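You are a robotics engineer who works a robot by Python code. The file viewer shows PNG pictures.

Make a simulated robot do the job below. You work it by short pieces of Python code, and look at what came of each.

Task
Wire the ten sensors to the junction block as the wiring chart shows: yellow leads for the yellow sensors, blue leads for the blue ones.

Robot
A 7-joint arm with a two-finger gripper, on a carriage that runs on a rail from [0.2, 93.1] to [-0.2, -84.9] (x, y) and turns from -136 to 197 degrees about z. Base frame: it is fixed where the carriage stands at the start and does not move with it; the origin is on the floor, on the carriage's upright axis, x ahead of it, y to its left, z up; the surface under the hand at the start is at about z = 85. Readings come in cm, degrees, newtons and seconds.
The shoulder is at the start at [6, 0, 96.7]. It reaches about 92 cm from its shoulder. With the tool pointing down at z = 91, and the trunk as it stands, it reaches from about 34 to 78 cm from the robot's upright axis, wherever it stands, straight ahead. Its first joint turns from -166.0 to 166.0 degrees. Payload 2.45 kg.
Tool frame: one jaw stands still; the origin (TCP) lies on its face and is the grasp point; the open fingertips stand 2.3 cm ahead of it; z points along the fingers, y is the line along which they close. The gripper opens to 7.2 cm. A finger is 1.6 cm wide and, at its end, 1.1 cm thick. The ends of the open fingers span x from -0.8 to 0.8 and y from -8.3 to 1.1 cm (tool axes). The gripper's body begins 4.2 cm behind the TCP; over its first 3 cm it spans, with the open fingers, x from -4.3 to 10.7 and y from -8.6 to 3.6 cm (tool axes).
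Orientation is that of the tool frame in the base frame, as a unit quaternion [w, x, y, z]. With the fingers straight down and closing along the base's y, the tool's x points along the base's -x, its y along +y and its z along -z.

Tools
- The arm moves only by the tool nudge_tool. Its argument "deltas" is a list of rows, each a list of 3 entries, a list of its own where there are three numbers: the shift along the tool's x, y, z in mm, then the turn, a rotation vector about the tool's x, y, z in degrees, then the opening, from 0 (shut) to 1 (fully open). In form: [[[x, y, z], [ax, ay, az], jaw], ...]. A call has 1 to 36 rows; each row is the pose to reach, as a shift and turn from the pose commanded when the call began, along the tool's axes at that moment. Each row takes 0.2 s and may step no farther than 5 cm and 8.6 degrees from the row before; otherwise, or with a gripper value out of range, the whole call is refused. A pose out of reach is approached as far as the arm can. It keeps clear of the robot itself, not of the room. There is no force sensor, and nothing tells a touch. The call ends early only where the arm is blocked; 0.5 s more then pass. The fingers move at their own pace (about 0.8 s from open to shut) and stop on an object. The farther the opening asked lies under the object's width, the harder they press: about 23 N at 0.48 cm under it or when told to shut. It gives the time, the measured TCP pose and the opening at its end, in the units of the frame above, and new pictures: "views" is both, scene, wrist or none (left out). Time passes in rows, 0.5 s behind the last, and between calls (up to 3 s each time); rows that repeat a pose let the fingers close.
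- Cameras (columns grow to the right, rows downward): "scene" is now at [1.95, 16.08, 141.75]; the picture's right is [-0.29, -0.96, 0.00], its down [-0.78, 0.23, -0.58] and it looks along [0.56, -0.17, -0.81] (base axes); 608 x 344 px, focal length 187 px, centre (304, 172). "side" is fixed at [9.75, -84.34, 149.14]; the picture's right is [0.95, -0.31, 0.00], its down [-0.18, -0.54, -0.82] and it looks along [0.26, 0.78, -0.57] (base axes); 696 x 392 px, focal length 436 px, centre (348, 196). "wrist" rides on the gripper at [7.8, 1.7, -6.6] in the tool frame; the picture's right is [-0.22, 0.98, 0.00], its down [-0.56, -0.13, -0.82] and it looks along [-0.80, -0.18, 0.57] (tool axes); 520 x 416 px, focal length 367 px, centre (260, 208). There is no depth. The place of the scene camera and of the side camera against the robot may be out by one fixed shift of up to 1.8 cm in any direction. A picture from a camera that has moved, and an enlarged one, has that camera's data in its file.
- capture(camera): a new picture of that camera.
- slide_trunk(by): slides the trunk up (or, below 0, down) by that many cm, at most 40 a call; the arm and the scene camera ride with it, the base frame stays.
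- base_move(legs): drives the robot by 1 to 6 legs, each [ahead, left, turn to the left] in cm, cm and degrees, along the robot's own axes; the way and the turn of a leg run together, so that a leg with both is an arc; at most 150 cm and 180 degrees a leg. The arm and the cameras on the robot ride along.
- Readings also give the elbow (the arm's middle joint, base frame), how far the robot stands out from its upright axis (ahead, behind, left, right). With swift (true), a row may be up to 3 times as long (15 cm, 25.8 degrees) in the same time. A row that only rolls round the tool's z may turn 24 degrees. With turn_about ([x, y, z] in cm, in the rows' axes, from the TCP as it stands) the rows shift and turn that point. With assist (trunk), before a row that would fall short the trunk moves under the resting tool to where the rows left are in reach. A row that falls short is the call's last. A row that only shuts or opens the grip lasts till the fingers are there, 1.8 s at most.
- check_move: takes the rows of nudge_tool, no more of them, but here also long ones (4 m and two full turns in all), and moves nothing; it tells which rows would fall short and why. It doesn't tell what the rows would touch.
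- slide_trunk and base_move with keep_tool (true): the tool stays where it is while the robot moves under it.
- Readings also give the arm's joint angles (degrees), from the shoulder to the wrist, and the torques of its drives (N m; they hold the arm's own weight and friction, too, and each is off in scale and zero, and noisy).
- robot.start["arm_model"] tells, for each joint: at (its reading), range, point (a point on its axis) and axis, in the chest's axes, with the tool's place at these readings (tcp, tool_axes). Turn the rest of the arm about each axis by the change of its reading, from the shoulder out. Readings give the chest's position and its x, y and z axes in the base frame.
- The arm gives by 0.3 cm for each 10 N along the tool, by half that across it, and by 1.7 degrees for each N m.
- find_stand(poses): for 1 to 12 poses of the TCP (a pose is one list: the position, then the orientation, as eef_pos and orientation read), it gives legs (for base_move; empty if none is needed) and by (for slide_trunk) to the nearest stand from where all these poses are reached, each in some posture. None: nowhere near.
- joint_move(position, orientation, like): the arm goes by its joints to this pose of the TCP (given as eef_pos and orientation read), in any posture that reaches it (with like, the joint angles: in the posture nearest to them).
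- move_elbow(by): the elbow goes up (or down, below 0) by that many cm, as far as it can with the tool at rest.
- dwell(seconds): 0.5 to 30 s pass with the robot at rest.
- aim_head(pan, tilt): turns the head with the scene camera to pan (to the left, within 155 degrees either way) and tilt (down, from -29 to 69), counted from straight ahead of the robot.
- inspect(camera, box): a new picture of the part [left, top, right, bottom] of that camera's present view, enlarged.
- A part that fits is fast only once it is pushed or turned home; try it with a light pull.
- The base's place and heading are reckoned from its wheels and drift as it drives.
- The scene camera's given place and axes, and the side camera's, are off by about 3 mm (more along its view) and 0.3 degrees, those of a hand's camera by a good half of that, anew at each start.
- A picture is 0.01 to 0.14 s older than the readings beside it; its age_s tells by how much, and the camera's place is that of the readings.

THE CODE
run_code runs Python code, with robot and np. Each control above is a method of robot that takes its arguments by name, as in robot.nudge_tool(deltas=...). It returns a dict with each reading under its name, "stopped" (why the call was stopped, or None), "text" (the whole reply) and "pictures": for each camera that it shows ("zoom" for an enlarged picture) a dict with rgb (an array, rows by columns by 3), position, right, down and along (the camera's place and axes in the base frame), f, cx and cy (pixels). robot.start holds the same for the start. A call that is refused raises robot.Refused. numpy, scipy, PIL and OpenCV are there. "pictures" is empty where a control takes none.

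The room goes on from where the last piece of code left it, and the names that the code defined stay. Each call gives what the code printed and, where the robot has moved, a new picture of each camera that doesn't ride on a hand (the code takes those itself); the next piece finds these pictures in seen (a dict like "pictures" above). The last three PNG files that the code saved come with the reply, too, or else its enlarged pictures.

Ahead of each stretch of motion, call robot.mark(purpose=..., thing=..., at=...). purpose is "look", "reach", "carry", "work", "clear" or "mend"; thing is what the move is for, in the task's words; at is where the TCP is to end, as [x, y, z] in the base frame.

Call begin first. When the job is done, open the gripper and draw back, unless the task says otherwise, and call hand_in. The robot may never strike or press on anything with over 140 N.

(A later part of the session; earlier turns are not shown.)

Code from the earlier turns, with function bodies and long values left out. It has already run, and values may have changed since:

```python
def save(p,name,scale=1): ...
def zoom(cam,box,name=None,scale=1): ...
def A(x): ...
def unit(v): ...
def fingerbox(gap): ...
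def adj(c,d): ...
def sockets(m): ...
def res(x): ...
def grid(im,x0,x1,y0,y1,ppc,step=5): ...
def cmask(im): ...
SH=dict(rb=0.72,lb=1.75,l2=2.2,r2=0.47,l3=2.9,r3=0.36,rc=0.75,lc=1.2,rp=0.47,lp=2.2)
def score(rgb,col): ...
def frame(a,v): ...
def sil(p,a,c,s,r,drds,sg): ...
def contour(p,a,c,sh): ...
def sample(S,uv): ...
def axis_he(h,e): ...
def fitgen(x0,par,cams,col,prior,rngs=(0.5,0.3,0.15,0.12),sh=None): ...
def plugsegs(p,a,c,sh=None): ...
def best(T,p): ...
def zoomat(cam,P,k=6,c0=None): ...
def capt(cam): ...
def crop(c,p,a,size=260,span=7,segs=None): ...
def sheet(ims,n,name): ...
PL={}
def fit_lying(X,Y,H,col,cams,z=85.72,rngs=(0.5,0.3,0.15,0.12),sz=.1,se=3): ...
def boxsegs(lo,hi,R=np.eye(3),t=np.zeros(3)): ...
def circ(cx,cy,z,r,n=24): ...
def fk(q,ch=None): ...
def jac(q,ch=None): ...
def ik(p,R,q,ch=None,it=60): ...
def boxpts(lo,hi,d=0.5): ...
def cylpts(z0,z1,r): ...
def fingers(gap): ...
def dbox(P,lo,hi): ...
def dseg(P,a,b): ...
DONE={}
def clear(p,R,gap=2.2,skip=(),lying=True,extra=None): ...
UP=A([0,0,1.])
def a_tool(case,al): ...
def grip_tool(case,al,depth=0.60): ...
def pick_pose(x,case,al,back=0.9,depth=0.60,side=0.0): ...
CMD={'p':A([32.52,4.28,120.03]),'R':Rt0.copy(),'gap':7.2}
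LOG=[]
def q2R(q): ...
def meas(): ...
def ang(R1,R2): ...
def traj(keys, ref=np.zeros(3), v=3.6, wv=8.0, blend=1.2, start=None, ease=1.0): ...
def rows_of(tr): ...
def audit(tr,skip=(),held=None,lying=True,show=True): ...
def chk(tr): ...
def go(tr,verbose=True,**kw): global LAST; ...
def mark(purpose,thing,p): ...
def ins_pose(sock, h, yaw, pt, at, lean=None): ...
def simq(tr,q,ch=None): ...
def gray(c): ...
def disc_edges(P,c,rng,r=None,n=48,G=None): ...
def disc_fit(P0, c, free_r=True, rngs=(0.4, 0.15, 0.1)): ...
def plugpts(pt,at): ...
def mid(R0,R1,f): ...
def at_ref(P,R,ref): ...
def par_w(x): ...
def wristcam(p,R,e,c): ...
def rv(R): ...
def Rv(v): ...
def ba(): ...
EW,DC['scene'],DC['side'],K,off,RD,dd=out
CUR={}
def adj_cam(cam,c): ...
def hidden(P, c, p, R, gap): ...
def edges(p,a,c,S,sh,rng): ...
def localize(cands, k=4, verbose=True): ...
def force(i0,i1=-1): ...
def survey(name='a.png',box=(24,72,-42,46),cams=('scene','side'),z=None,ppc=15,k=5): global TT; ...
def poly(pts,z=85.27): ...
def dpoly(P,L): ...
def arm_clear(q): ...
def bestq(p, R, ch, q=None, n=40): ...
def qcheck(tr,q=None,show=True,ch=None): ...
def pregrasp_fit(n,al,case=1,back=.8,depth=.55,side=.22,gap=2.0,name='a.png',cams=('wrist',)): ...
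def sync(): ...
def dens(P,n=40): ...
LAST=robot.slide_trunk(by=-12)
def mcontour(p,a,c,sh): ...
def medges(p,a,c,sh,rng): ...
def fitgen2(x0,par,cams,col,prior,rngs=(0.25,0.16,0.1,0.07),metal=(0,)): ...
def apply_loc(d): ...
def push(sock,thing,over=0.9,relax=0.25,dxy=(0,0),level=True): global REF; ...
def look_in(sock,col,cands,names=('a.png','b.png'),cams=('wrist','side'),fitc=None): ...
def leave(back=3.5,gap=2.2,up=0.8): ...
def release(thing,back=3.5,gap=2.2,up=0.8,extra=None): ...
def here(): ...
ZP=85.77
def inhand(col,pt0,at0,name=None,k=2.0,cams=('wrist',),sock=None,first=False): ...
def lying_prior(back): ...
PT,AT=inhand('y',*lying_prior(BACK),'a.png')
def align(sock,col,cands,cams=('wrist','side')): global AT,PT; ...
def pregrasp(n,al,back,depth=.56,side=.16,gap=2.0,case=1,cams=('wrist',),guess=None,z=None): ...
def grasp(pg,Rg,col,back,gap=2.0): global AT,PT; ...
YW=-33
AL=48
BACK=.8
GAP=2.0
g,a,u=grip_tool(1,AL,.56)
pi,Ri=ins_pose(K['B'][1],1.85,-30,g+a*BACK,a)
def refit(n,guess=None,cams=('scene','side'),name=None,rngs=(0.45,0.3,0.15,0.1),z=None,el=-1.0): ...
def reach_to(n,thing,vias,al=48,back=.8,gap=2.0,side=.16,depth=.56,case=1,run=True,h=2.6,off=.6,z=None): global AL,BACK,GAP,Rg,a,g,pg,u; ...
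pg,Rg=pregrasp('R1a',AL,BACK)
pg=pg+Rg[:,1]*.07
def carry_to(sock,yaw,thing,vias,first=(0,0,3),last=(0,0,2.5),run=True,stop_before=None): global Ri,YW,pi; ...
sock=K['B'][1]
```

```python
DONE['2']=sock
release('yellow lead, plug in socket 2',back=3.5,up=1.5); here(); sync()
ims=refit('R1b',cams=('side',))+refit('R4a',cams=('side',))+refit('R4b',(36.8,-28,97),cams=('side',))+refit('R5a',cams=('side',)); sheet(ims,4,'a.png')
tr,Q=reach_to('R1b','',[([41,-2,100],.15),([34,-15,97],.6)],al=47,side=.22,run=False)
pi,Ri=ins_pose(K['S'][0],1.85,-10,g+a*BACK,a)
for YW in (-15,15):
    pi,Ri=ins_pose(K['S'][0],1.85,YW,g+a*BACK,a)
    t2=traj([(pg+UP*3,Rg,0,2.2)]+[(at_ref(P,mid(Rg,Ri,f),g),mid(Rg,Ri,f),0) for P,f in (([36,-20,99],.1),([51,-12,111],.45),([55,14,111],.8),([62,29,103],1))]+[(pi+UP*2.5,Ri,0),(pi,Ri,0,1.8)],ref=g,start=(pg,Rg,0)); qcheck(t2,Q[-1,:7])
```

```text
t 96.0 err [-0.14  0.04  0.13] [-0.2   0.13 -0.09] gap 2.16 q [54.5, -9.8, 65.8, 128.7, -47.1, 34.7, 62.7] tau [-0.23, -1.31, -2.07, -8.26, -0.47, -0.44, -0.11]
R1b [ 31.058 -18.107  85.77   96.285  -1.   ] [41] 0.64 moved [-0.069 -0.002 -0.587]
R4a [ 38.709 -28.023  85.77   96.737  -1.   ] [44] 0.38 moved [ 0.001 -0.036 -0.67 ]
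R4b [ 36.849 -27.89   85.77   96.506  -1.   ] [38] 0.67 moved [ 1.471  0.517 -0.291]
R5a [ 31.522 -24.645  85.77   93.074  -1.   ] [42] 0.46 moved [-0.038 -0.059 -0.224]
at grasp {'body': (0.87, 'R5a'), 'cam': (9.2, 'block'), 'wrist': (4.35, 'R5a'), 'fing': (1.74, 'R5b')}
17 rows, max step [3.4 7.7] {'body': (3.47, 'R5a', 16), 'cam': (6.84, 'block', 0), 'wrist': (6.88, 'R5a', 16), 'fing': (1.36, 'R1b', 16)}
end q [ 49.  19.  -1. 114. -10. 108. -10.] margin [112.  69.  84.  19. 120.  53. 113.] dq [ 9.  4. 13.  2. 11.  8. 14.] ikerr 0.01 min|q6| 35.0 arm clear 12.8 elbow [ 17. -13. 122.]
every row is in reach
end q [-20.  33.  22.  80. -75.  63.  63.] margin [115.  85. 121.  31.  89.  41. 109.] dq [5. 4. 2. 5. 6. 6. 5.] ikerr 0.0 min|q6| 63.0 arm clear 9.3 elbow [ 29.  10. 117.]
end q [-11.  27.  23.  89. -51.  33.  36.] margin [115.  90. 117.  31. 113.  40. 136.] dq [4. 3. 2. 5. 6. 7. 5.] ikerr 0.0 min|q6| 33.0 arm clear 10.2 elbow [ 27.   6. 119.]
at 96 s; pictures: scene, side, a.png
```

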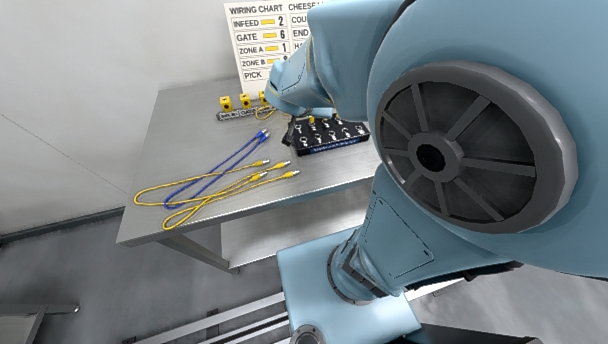

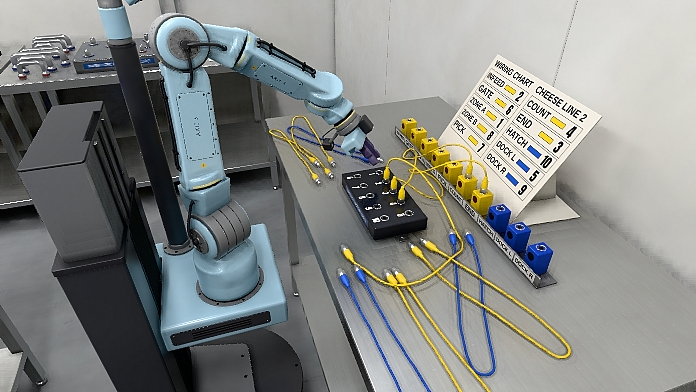

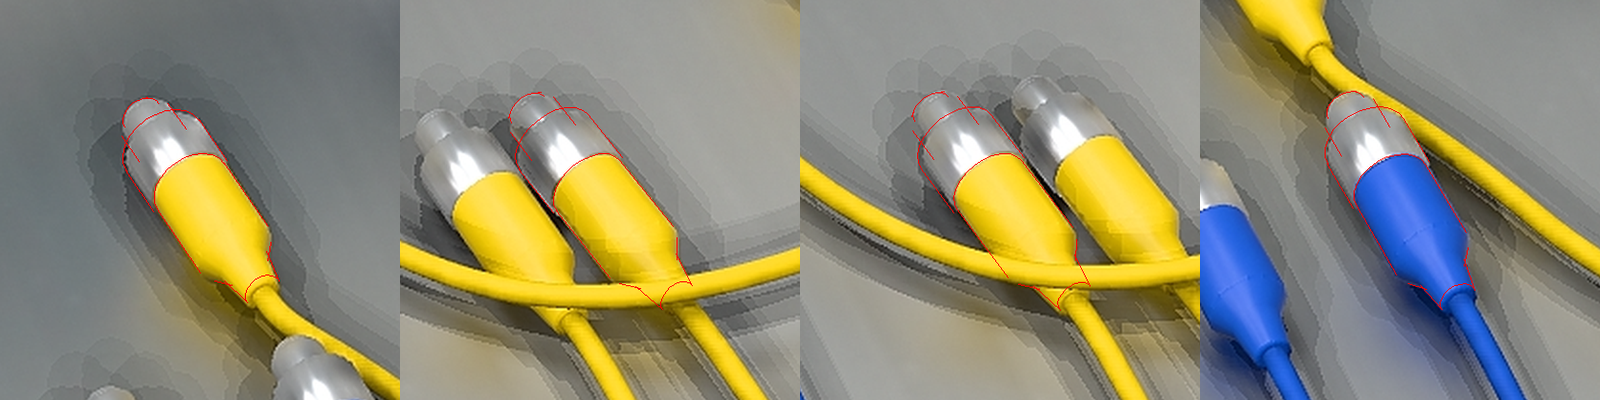

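```python
mark('reach','yellow lead of socket 2, second plug',pg); go(tr)
pg,Rg=pregrasp('R1b',AL,BACK,side=.22)
```

```text
t 99.6 err [-0.18 -0.   -0.38] [0.06 0.09 0.03] gap 2.01 q [48.7, 19.8, -1.2, 113.9, -9.8, 107.3, -10.6] tau [-0.45, -16.2, -0.62, -6.21, 0.27, 0.58, 0.14]
reading-cmd [-0.142  0.049 -0.381]
R1b [ 31.103 -18.09   85.77   96.42   -1.   ] [34, 41] 0.63 moved [0.045 0.016 0.134]
to go [-0.405 -0.096 -2.219] turn 0.1 {'body': (0.86, 'R5a'), 'cam': (9.18, 'block'), 'wrist': (4.35, 'R5a'), 'fing': (1.77, 'R5b')}
at 100 s; pictures: scene, side, a.png
```

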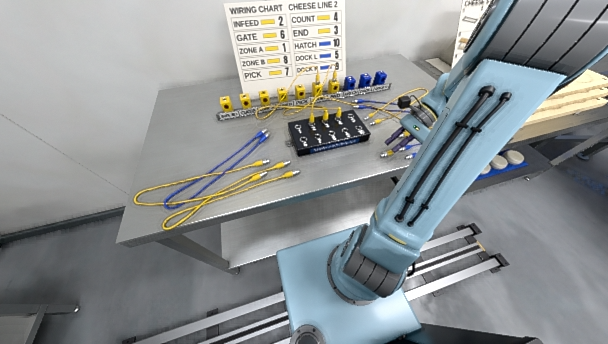

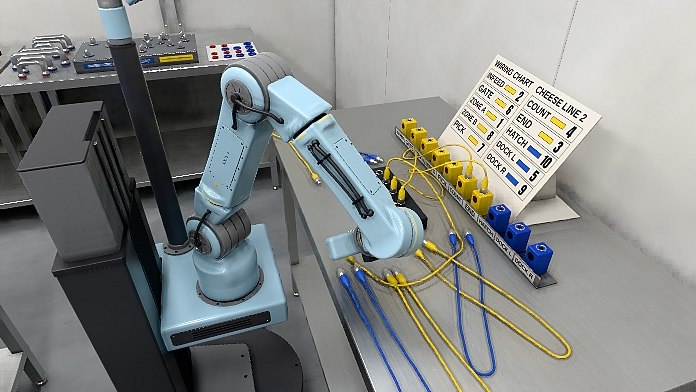

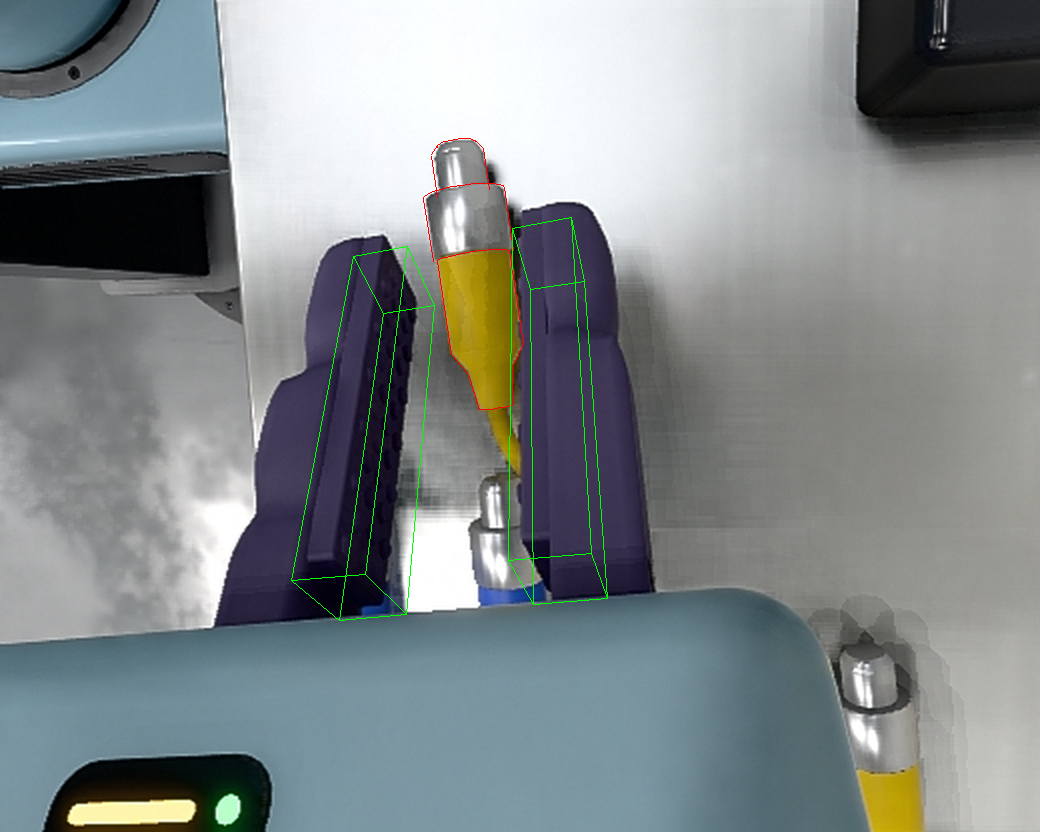

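```python
grasp(pg,Rg,'y',BACK); assert 1.28<LAST['finger_gap']<1.46; PL.pop('R1b'); sock=K['S'][0]
carry_to(sock,-8,'yellow lead of socket 2, plug to sensor INFEED',[([35,-21,100],.1),([49,-13,113],.45),([53,14,113],.8),([58,35,105],1)],stop_before=1)
zoom('side',[300,60,560,300],'a.png',2); zoom('scene',[190,60,400,180],'b.png',2);
```

```text
t 101.3 err [ 0.11 -0.16  0.4 ] [-0.01  0.16 -0.07] gap 1.36 q [48.6, 21.4, -1.8, 115.5, -8.1, 103.4, -10.6] tau [-0.44, -15.6, -0.41, -5.99, 0.27, 0.59, 0.1]
reading-cmd [ 0.12  -0.093  0.374]
in hand [-0.125 -0.678  2.808] axial,depth,lat [ 0.059  0.049 -0.063] tilt [-0.755 -0.558] [28, 40] 0.58 
seated {'body': (6.39, 'S0'), 'cam': (7.39, 'table'), 'wrist': (10.45, 'S0'), 'fing': (0.88, 'S0')}
26 rows, max step [3.6 6.7] {'body': (3.07, 'R5a', 0), 'cam': (11.23, 'block', 0), 'wrist': (6.5, 'R5a', 0), 'fing': (3.24, 'R5a', 0), 'plug': (1.81, 'table', 0)}
end q [-27.  28.  29.  70. -76.  80.  50.] margin [115.  89. 115.  32.  88.  37. 122.] dq [5. 4. 2. 6. 6. 7. 5.] ikerr 0.0 min|q6| 78.0 arm clear 10.6 elbow [ 25.  12. 119.]
every row is in reach
t 107.8 err [ 0.    0.2  -0.04] [ 0.32 -0.01 -0.02] gap 1.36 q [-27.4, 27.9, 28.6, 70.7, -75.7, 79.6, 50.9] tau [0.01, -20.5, 1.31, -8.82, -0.72, -0.58, -0.16]
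at 108 s; pictures: scene, side, a.png, b.png
```

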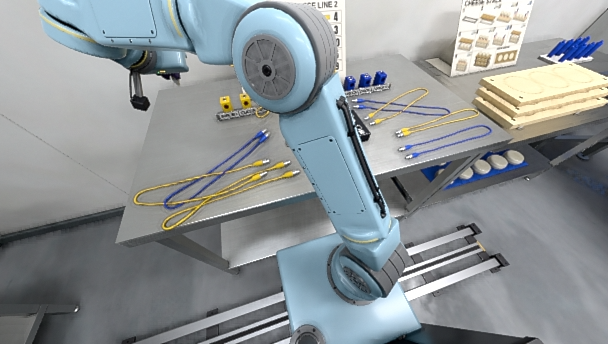

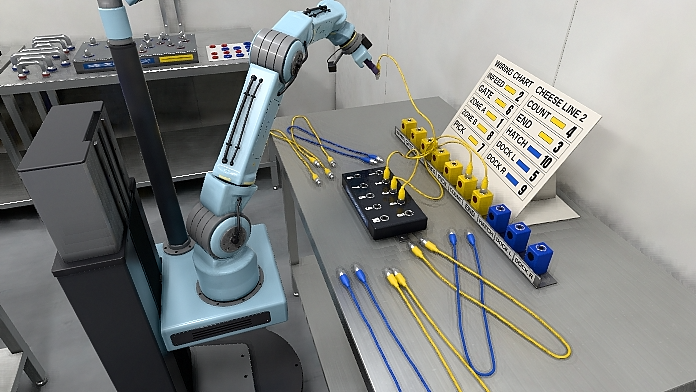

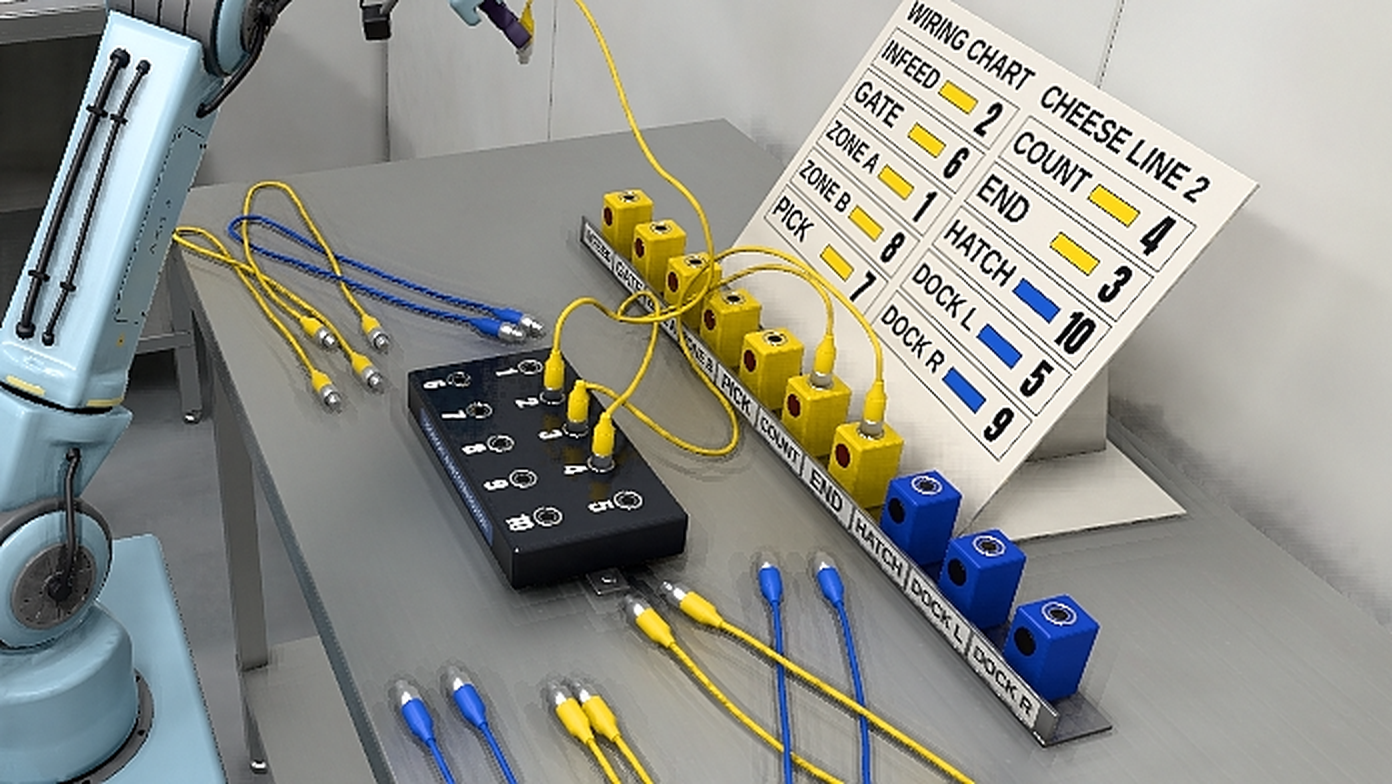

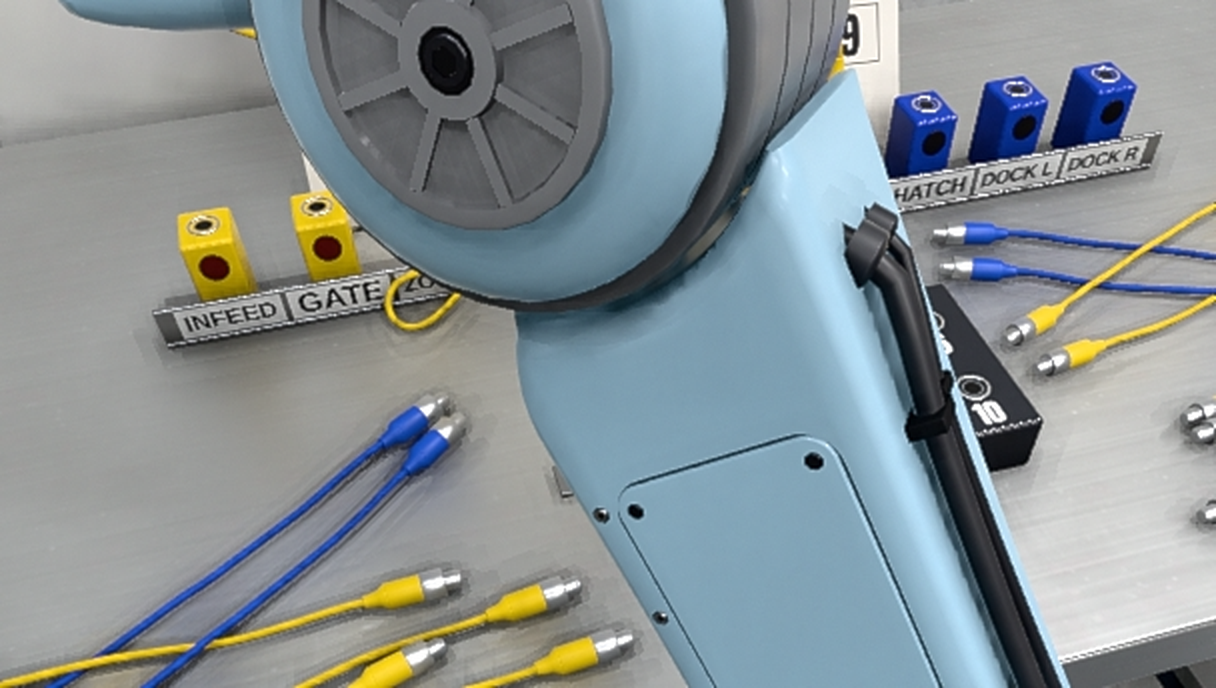

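```python
zoom('side',[375,120,500,215],'a.png',2)
# errors in the pure commanded frame: undo my re-labelling
RAW=[]; 
print(len(LOG))
for i,(c,r) in enumerate(LOG): print(i,r['clock'],(A(r['eef_pos'])-c['p']).round(2),r['chest position'],r['joint angles'][:3])
```

```text
38
0 4.2 [ 0.09  0.03 -0.16] [0.01, -0.06, 96.72] [-4.2, 40.5, 10.3]
1 5.9 [ 0.15  0.01 -0.16] [0.01, -0.06, 96.72] [-4.4, 42.8, 9.6]
2 9.9 [ 0.15 -0.07 -0.1 ] [0.02, -0.07, 96.71] [75.9, 79.2, 83.3]
3 11.7 [-0.04 -0.09  0.42] [-0.02, -0.06, 96.72] [75.5, 82.0, 83.0]
4 13.7 [-0.08 -0.02  0.5 ] [-0.02, -0.06, 96.72] [75.6, 83.3, 83.2]
5 14.2 [-0.09 -0.03  0.84] [-0.07, 0.03, 96.77] [75.6, 83.7, 83.4]
6 15.2 [ 0.11  0.06 -0.03] [0.14, -0.1, 96.68] [75.5, 81.6, 82.6]
7 15.9 [0.09 0.04 0.3 ] [0.11, -0.08, 96.72] [75.6, 82.1, 82.8]
8 17.4 [-0.06 -0.03  0.05] [0.13, -0.08, 96.67] [75.5, 82.0, 82.5]
9 18.2 [-0.05  0.    0.32] [0.09, -0.07, 96.71] [75.5, 82.1, 82.7]
10 24.7 [-0.16  0.13 -0.23] [0.09, -0.07, 96.63] [-17.6, 68.5, 41.9]
11 26.7 [-0.01 -0.28  0.12] [0.09, -0.07, 96.63] [-18.1, 70.6, 41.2]
12 29.9 [ 0.11 -0.34 -0.04] [0.09, -0.07, 96.68] [-22.1, 35.0, 47.3]
13 34.9 [ 0.13 -0.23  0.1 ] [0.01, 0.03, 96.81] [31.4, 3.9, 43.7]
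14 38.2 [-0.14 -0.05 -0.22] [0.01, -0.06, 84.61] [36.1, -1.9, 41.4]
15 41.7 [-0.   -0.    0.16] [-0.01, -0.07, 84.58] [35.0, 0.7, 42.1]
16 43.4 [ 0.13 -0.17 -0.06] [0.01, -0.07, 84.61] [33.2, -6.9, 39.4]
17 48.3 [ 0.23 -0.18  0.19] [0.01, -0.06, 84.63] [-13.8, 39.8, 32.4]
18 49.7 [-0.18  0.12 -0.07] [-0.0, -0.06, 84.63] [-13.6, 40.9, 33.1]
19 51.1 [ 0.09  0.02 -0.04] [-0.0, -0.06, 84.63] [-13.5, 41.6, 33.1]
20 55.8 [-0.25 -0.24 -0.06] [0.05, 0.04, 84.78] [34.3, 22.4, 44.2]
21 57.5 [-0.13 -0.06 -0.11] [0.05, 0.04, 84.74] [32.7, 23.8, 39.8]
22 59.8 [-0.05  0.    0.14] [-0.05, -0.18, 84.6] [32.1, 24.6, 39.0]
23 62.2 [ 0.09  0.21 -0.23] [-0.04, -0.16, 84.63] [35.6, 19.0, 43.7]
24 68.0 [-0.09  0.   -0.05] [-0.05, -0.16, 84.63] [-3.9, 33.8, 44.4]
25 69.9 [-0.25 -0.01  0.03] [-0.05, -0.16, 84.62] [-5.8, 37.1, 43.5]
26 75.7 [-0.08 -0.24 -0.07] [-0.05, -0.16, 84.6] [51.4, 5.9, 59.6]
27 77.6 [-0.06  0.19 -0.11] [-0.05, -0.16, 84.6] [59.0, -1.4, 56.6]
28 80.0 [-0.05  0.1   0.31] [-0.08, -0.17, 84.58] [57.1, 2.2, 56.8]
29 82.1 [0.14 0.11 0.03] [-0.04, -0.17, 84.65] [57.1, -7.9, 53.0]
30 85.5 [-0.18 -0.11  0.04] [-0.05, -0.16, 84.56] [61.1, 22.9, 18.4]
31 87.2 [ 0.04 -0.04  0.08] [-0.05, -0.16, 84.56] [60.5, 24.7, 17.1]
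32 91.6 [-0.14 -0.09  0.04] [-0.05, -0.16, 84.57] [76.1, -5.8, 86.2]
33 93.9 [-0.07  0.05  0.08] [-0.07, -0.21, 84.55] [90.6, -10.0, 98.7]
34 96.0 [-0.14  0.04  0.13] [-0.05, -0.16, 84.64] [54.5, -9.8, 65.8]
35 99.6 [-0.18 -0.   -0.38] [-0.05, -0.16, 84.64] [48.7, 19.8, -1.2]
36 101.3 [ 0.11 -0.16  0.4 ] [-0.05, -0.16, 84.64] [48.6, 21.4, -1.8]
37 107.8 [ 0.    0.2  -0.04] [-0.04, -0.16, 84.62] [-27.4, 27.9, 28.6]
at 108 s; pictures: a.png
```

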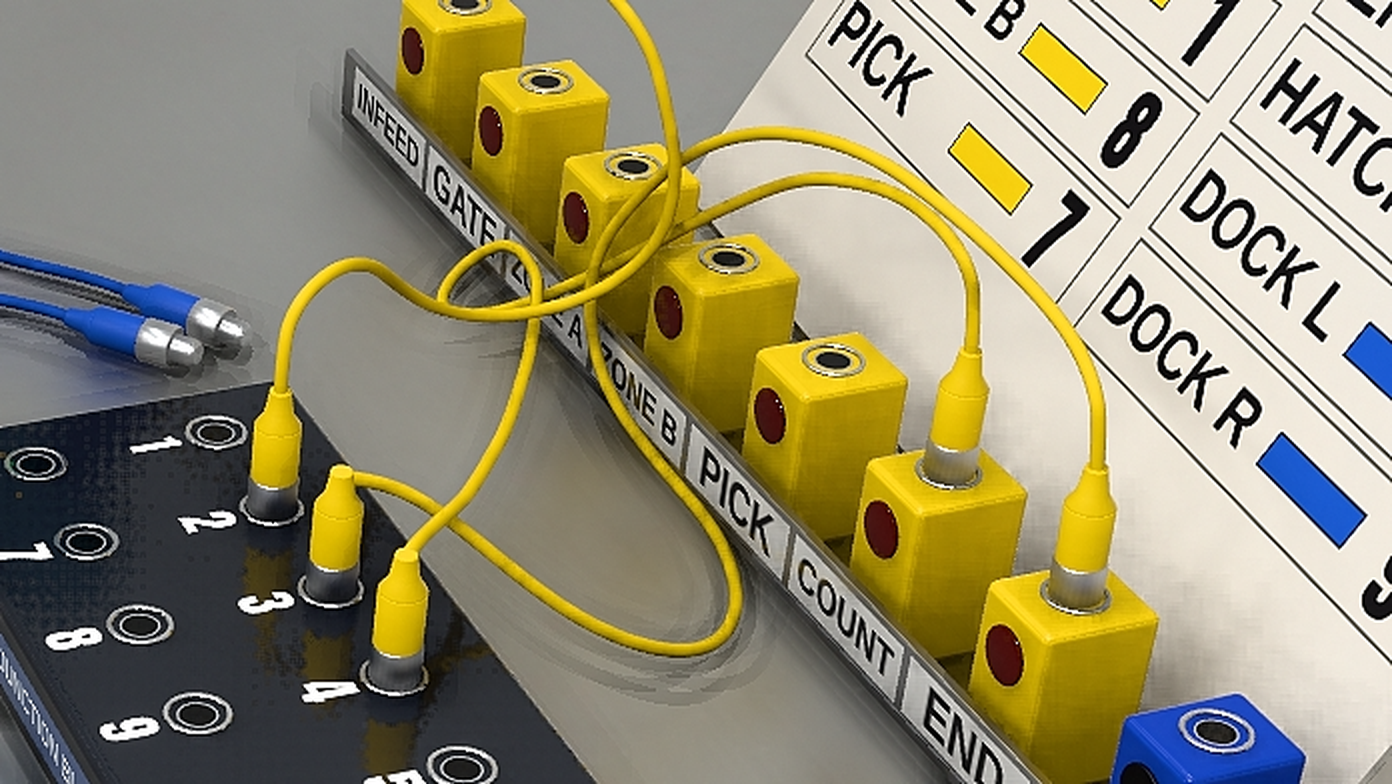

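```python
def sync(w_=0.4): CMD['p']=CMD['p']+w_*(CUR['p']-CMD['p'])
here(); sync(.6)
tr=traj([(pi+A([-.5,1,4]),Ri,0,3),(pi+UP*.9,Ri,0,2.0),(pi,Ri,0,.6)],ref=g,blend=.9); audit(tr,held={'plug':plugpts(PT,AT)}); go(tr)
O=align(sock,'y',[('S',0),('S',1),('S',2)]); zoom('side',[350,80,530,220],'b.png',2);
```

```text
9 rows, max step [3. 0.] {'body': (7.91, 'S0', 8), 'cam': (9.24, 'table', 8), 'wrist': (11.75, 'S0', 8), 'fing': (2.73, 'S0', 8), 'plug': (0.79, 'S0', 8)}
t 110.0 err [ 0.03 -0.14 -0.21] [ 0.32 -0.01 -0.02] gap 1.36 q [-13.8, 31.2, 28.8, 83.7, -75.2, 57.9, 61.8] tau [-0.28, -21.13, 1.77, -8.86, -0.67, -0.47, -0.16]
   S 0 [-0.116  0.136] 0.525 48
   S 1 [-0.101  0.203] 0.529 48
  shift [-0.013 -0.088  0.05   0.015 -0.006 -0.029] n 2 chi2 1.4
reading-cmd [ 0.107 -0.108 -0.219] true-cmd [ 0.092 -0.201 -0.17 ]
in hand [-0.078 -0.65   2.738] axial,depth,lat [-0.019 -0.082 -0.035] tilt [-0.337 -0.536] [30, 24, 36] 0.35 ('tip-socket', array([ 0.002, -0.142,  0.776]), 'lean', array([-0.342,  0.31 ]))
at 110 s; pictures: scene, side, a.png, b.png
```

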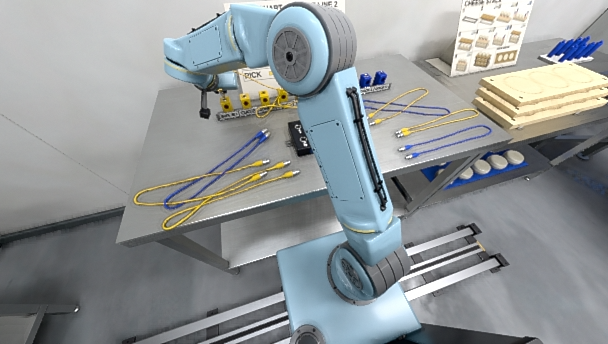

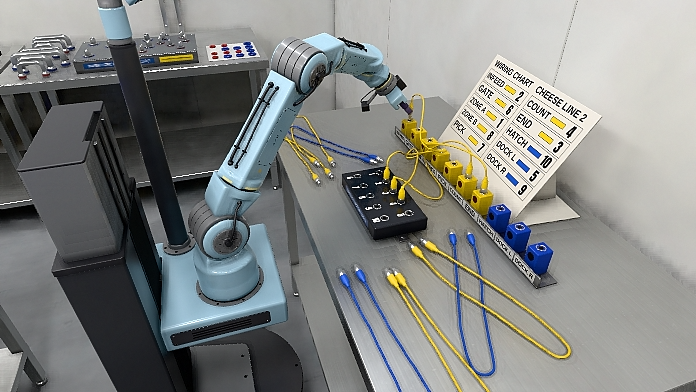

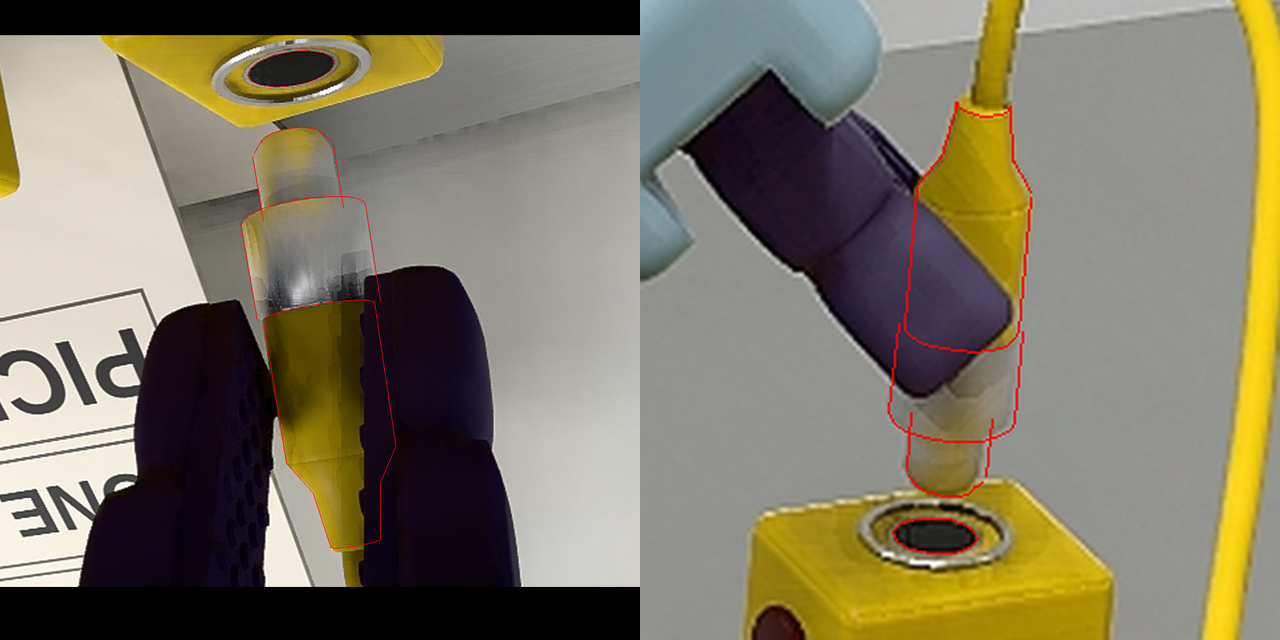

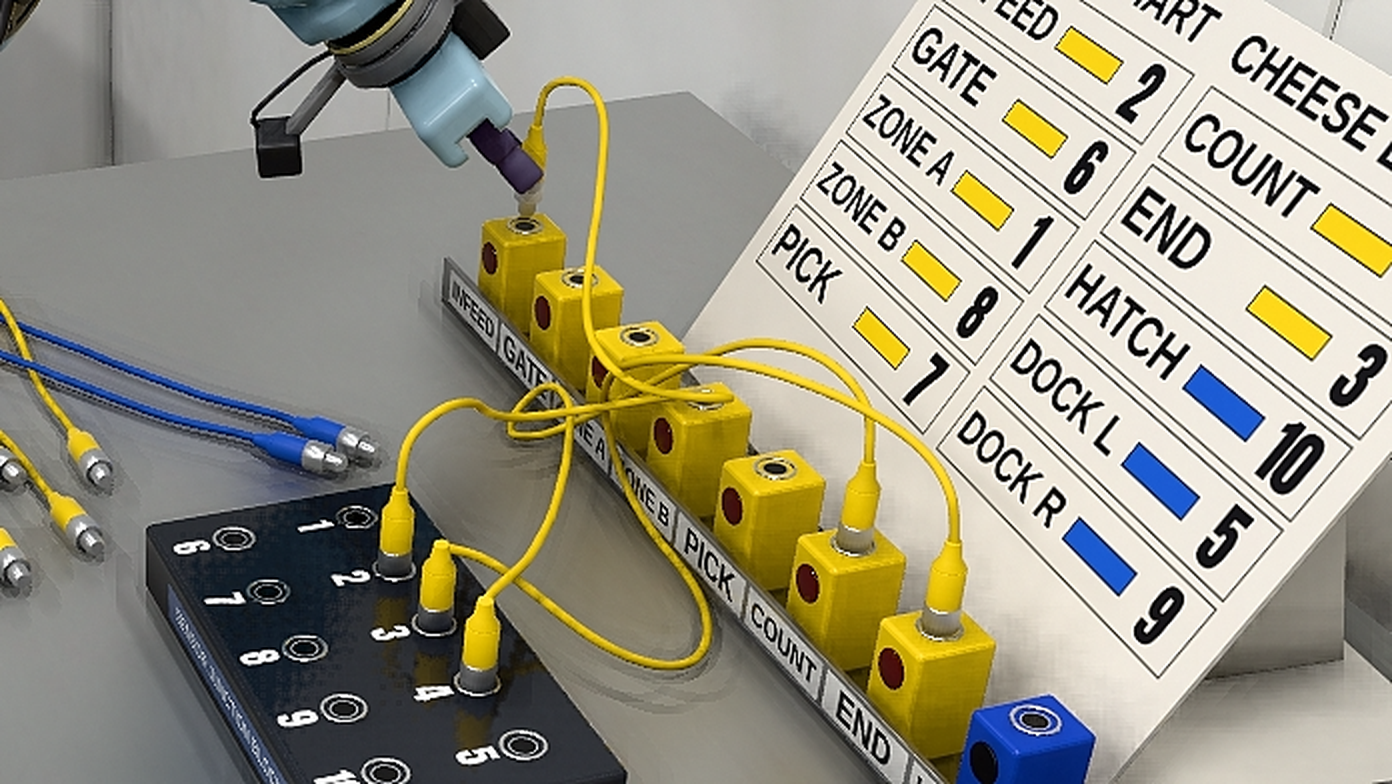

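```python
def seat_check(sock,col,name='a.png'):
    # side camera: height of the plug over its socket; hand camera: picture of collar and ring
    here(); P0=sock+UP*SH['lc']; zs=zoomat('side',P0,6); zw=zoomat('wrist',CUR['p']+CUR['R']@PT,2.0)
    x,nn,md=fitgen([0,0,0],lambda x:(sock+UP*x[0]-unit([x[1],x[2],-1])*SH['lc'],unit([x[1],x[2],-1]),SH),[zs],col,lambda x:A([x[0]/1,x[1]/.01,x[2]/.01]),rngs=(.5,.25,.12))
    a_=unit([x[1],x[2],-1]); P_=sock+UP*x[0]-a_*SH['lc']; print('collar above socket (side)',round(x[0],3),nn,round(md,2),'| hand:',round((CUR['p']+CUR['R']@(PT+AT*SH['lc'])-sock)[2],2))
    sheet([crop(zw,CUR['p']+CUR['R']@(PT+AT*.5),np.zeros(3),560,6,[]),crop(zs,P_,a_,560,8,plugsegs(P_,a_,zs))],2,name)
    return x[0]
push(sock,'push the plug into sensor INFEED',level=False,dxy=(0.02,-0.06))
seat_check(sock,'y');
```

```text
seated clearance {'body': (6.51, 'S0'), 'cam': (7.54, 'table'), 'wrist': (10.55, 'S0'), 'fing': (1.03, 'S0')}
t 112.3 err [ 0.02 -0.08  0.07] [ 0.08 -0.25 -0.11] gap 1.36 q [-14.6, 31.9, 27.6, 85.4, -76.7, 56.1, 65.1] tau [-0.19, -18.09, 0.79, -7.3, -0.43, -0.22, -0.11]
force [-1.152  0.609  4.485]
collar above socket (side) -0.078 [24] 0.17 | hand: -0.05
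at 112 s; pictures: scene, side, a.png
```

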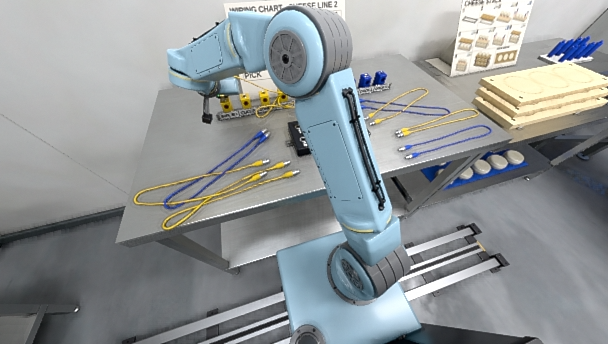

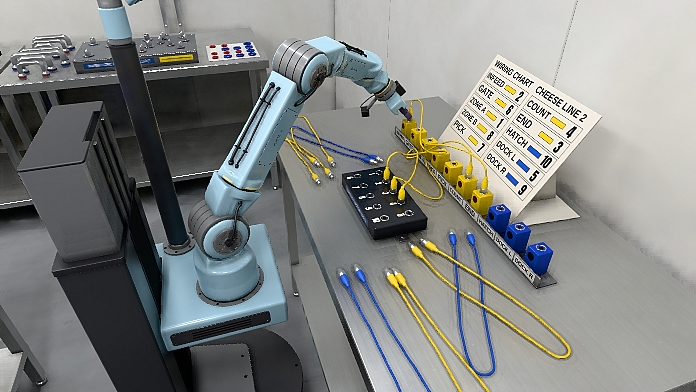

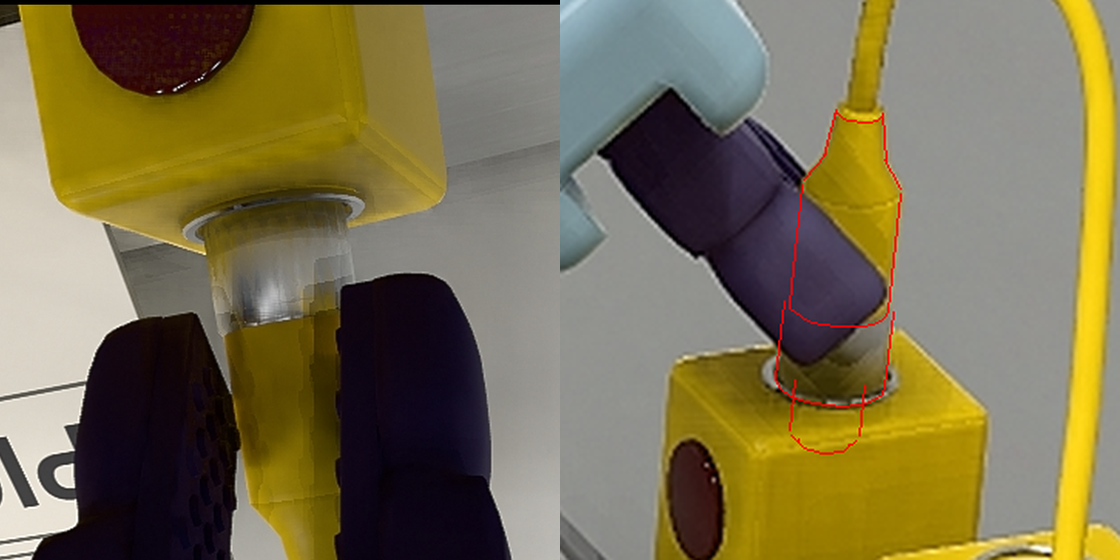

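```python
DONE['INFEED']=sock
release('yellow lead, plug in sensor INFEED',back=4,up=2.5); here(); sync()
ims=refit('R2a',cams=('scene','side'))+refit('R2b',cams=('scene','side')); sheet(ims,4,'a.png')
tr,Q=reach_to('R2b','',[([56,22,106],.1),([47,-5,106],.55),([44,-20,97],.95)],al=48,side=.22,run=False)
def cond(p,R,q,ch):
    q2,e=ik(p-UP*2.7,R,q,ch); return np.abs(q2-q).max().round(),np.linalg.svd(jac(q,ch)[2]*A([1,1,1,20,20,20])[:,None])[1][-1].round(1)
for dz in (0,-8):
  ch=A(LAST['chest position'])+UP*dz; q0,e=ik(pg,Rg,Q[-1,:7],ch)
  for YW in (-40,0,25,45,60):
    pi,Ri=ins_pose(K['B'][7],1.85,YW,g+a*BACK,a)
    t2=traj([(pg+UP*3,Rg,0,2.2)]+[(at_ref(P,mid(Rg,Ri,f),g),mid(Rg,Ri,f),0) for P,f in (([43,-17,95],.2),([41,-7,97],.85))]+[(pi+UP*2.,Ri,0),(pi,Ri,0,1.8)],ref=g,start=(pg,Rg,0))
    print(dz,YW,clear(pi-UP*1.85,Ri,2.2)); Q2=qcheck(t2,q0,ch=ch); print('   cond',cond(pi,Ri,Q2[-1,:7],ch))
```

```text
t 113.9 err [ 0.2  -0.15 -0.17] [ 0.08 -0.25 -0.11] gap 2.2 q [-15.4, 27.2, 28.7, 83.1, -72.7, 62.2, 57.9] tau [-0.2, -20.35, 1.59, -8.38, -0.61, -0.39, -0.14]
R2a [ 48.492 -21.211  85.77  109.866  -1.   ] [3, 47] 0.44 moved [-0.234 -0.114  0.042]
R2b [ 45.131 -21.796  85.77   98.584  -1.   ] [41, 42] 0.33 moved [ 0.098 -0.009 -0.004]
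at grasp {'body': (2.21, 'table'), 'cam': (10.26, 'block'), 'wrist': (5.22, 'table'), 'fing': (0.68, 'R2a')}
23 rows, max step [3.5 7.7] {'body': (4.81, 'table', 22), 'cam': (12.45, 'block', 22), 'wrist': (7.82, 'table', 22), 'fing': (1.36, 'R2b', 22)}
end q [ 47.  36.  10.  85. -14. 118.  -1.] margin [116.  82. 113.  55.  92.  39. 115.] dq [6. 4. 3. 2. 8. 6. 6.] ikerr 0.01 min|q6| 63.0 arm clear 10.0 elbow [ 25. -19. 115.]
every row is in reach
0 -40 {'body': (4.89, 'block'), 'cam': (3.23, 'block'), 'wrist': (7.42, 'block'), 'fing': (0.83, 'block')}
end q [ 38. -10.  44. 137. -61.  35.  81.] margin [117.  72. 103.  10. 103.  48.  91.] dq [ 4.  6.  8.  4. 11.  8. 15.] ikerr 0.01 min|q6| 35.0 arm clear 9.9 elbow [  4.   4. 125.]
   cond (np.float64(14.0), np.float64(4.5))
0 0 {'body': (5.41, 'block'), 'cam': (4.72, 'table'), 'wrist': (9.19, 'block'), 'fing': (0.83, 'block')}
end q [ 18. -13.   8. 143.  42.  13. -54.] margin [117.  69. 130.   4. 122.  48. 118.] dq [ 6.  5.  3.  5.  8. 10.  6.] ikerr 0.0 min|q6| 13.0 arm clear 9.9 elbow [  1.   2. 125.]
   cond (np.float64(21.0), np.float64(2.5))
0 25 {'body': (4.89, 'block'), 'cam': (4.72, 'table'), 'wrist': (8.41, 'block'), 'fing': (0.83, 'block')}
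end q [  38.   -9.   15.  139.   53.   42. -108.] margin [116.  73. 127.   8. 111.  47.  64.] dq [ 3.  5.  1.  4.  9.  5. 11.] ikerr 0.0 min|q6| 42.0 arm clear 9.9 elbow [  4.   2. 125.]
   cond (np.float64(9.0), np.float64(5.7))
0 45 {'body': (4.83, '4'), 'cam': (4.72, 'table'), 'wrist': (7.52, 'block'), 'fing': (0.83, 'block')}
end q [  50.   -3.   22.  134.   41.   60. -128.] margin [110.  78. 123.  13. 123.  47.  44.] dq [ 1.  4.  2.  3.  6.  4. 10.] ikerr 0.0 min|q6| 60.0 arm clear 9.9 elbow [  8.  -0. 125.]
   cond (np.float64(5.0), np.float64(8.3))
0 60 {'body': (3.51, '4'), 'cam': (3.75, 'block'), 'wrist': (7.0, 'block'), 'fing': (0.83, 'block')}
end q [  58.    2.   30.  129.   30.   70. -137.] margin [104.  81. 117.  18. 134.  47.  35.] dq [1. 4. 2. 2. 4. 3. 9.] ikerr 0.0 min|q6| 70.0 arm clear 9.9 elbow [ 10.  -3. 125.]
   cond (np.float64(6.0), np.float64(9.6))
-8 -40 {'body': (4.89, 'block'), 'cam': (3.23, 'block'), 'wrist': (7.42, 'block'), 'fing': (0.83, 'block')}
end q [ 37. -17.  38. 127. -40.  44.  50.] margin [115.  67. 109.  20. 124.  32. 122.] dq [2. 6. 5. 5. 5. 8. 9.] ikerr 0.0 min|q6| 44.0 arm clear 6.9 elbow [  0.   7. 116.]
   cond (np.float64(7.0), np.float64(6.6))
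-8 0 {'body': (5.41, 'block'), 'cam': (4.72, 'table'), 'wrist': (9.19, 'block'), 'fing': (0.83, 'block')}
end q [ 33. -20.  17. 132.  23.  34. -46.] margin [115.  64. 128.  15. 141.  32. 126.] dq [ 3.  5.  1.  5.  6. 10.  4.] ikerr 0.0 min|q6| 34.0 arm clear 6.9 elbow [ -2.   6. 116.]
   cond (np.float64(6.0), np.float64(5.9))
-8 25 {'body': (4.89, 'block'), 'cam': (4.72, 'table'), 'wrist': (8.41, 'block'), 'fing': (0.83, 'block')}
end q [ 42. -15.  16. 129.  36.  56. -95.] margin [113.  68. 125.  18. 128.  31.  77.] dq [2. 4. 1. 4. 7. 6. 8.] ikerr 0.0 min|q6| 56.0 arm clear 6.9 elbow [  1.   5. 117.]
   cond (np.float64(5.0), np.float64(7.9))
-8 45 {'body': (4.83, '4'), 'cam': (4.72, 'table'), 'wrist': (7.52, 'block'), 'fing': (0.83, 'block')}
end q [  52.   -9.   21.  124.   30.   75. -120.] margin [108.  74. 122.  23. 134.  31.  52.] dq [1. 4. 2. 3. 5. 4. 8.] ikerr 0.0 min|q6| 75.0 arm clear 6.9 elbow [  5.   3. 117.]
   cond (np.float64(5.0), np.float64(10.0))
-8 60 {'body': (3.51, '4'), 'cam': (3.75, 'block'), 'wrist': (7.0, 'block'), 'fing': (0.83, 'block')}
end q [  59.   -4.   29.  119.   22.   86. -134.] margin [103.  79. 117.  28. 141.  31.  38.] dq [1. 3. 2. 3. 4. 3. 8.] ikerr 0.0 min|q6| 86.0 arm clear 6.9 elbow [  8.   1. 117.]
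   cond (np.float64(5.0), np.float64(11.0))
at 114 s; pictures: scene, side, a.png
```

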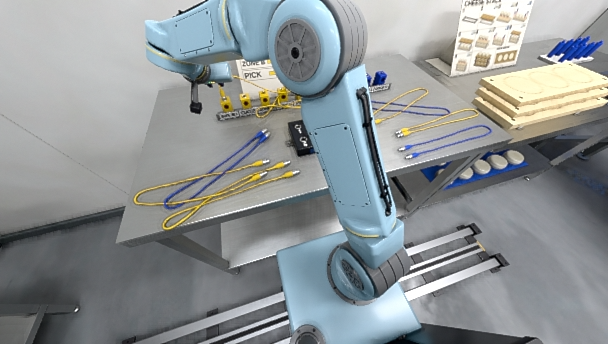

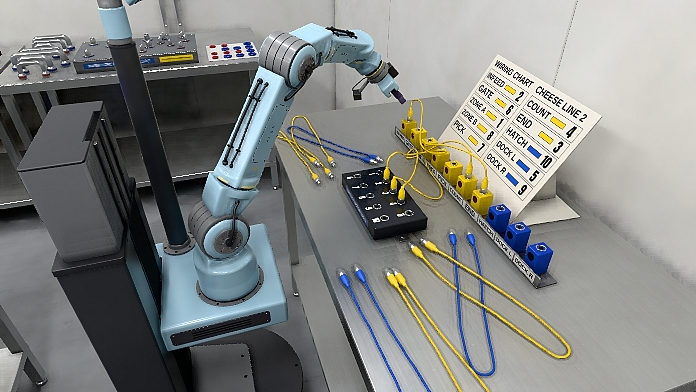

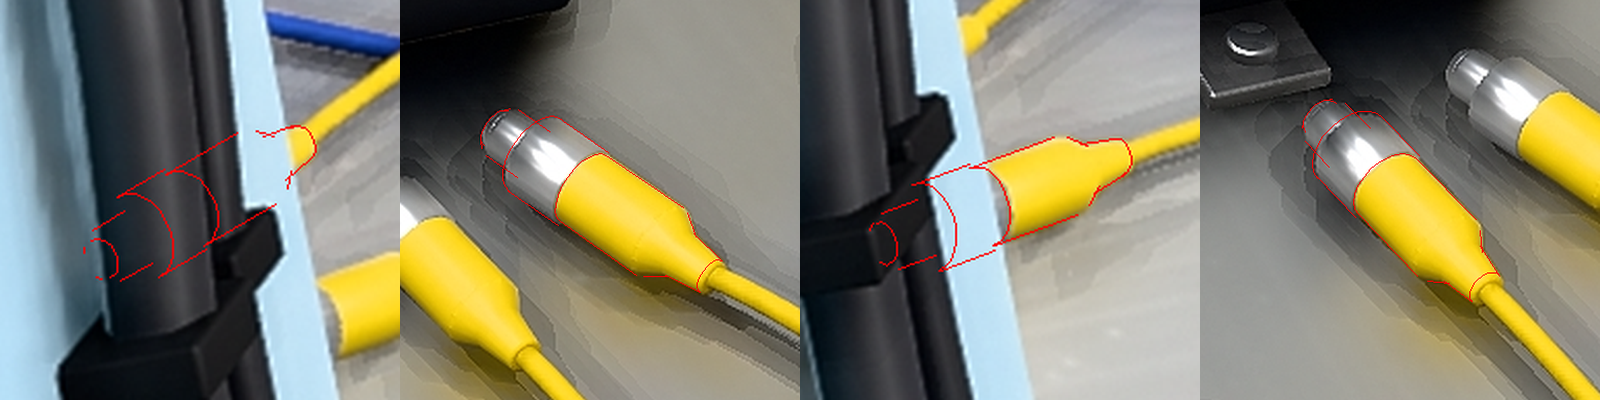

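```python
import inspect as _ins
survey('s.png')
```

```text
at 114 s; pictures: s.png
```

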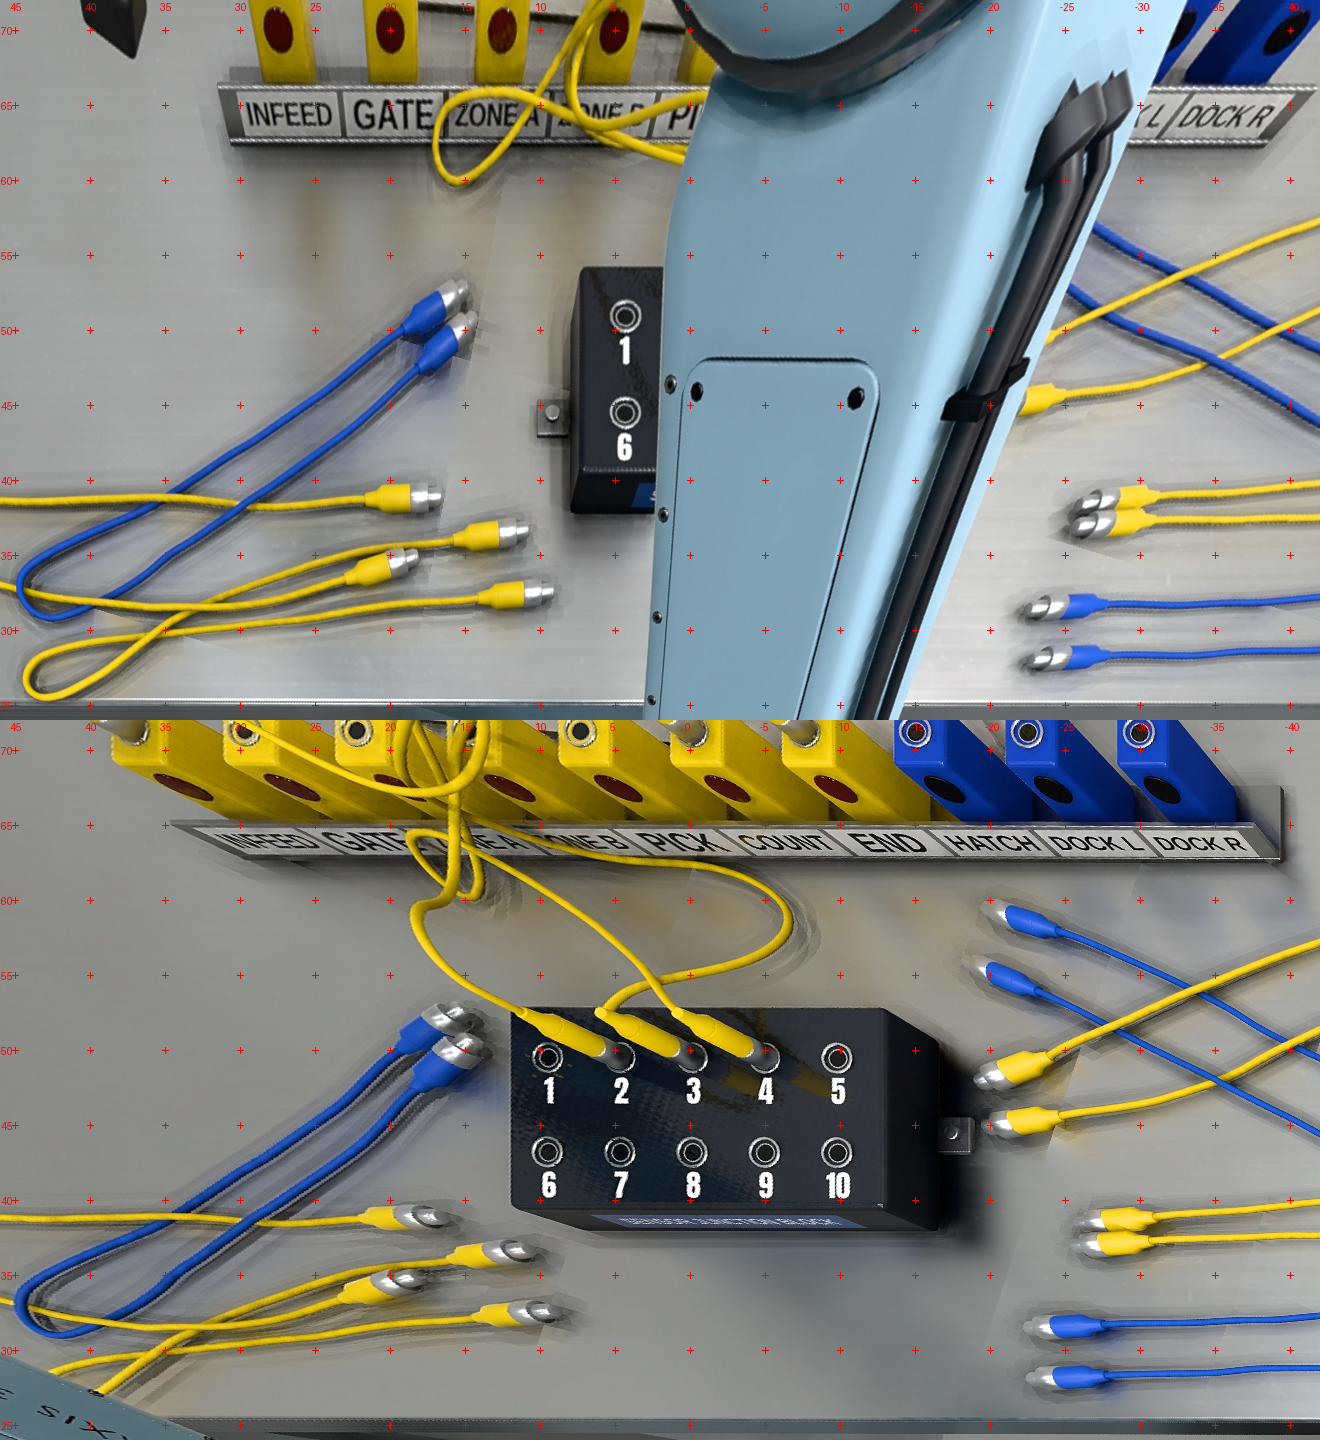

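```python
survey('s.png',box=(24,72,-62,-10),cams=('side',),ppc=24)
c=capt('side'); save(c,'b.png',2)
print(len(tr),pg); w_=audit(tr)
```

```text
23 [ 46.328 -23.566  87.329]
23 rows, max step [3.5 7.7] {'body': (4.81, 'table', 22), 'cam': (12.45, 'block', 22), 'wrist': (7.82, 'table', 22), 'fing': (1.36, 'R2b', 22)}
at 114 s; pictures: s.png, b.png
```

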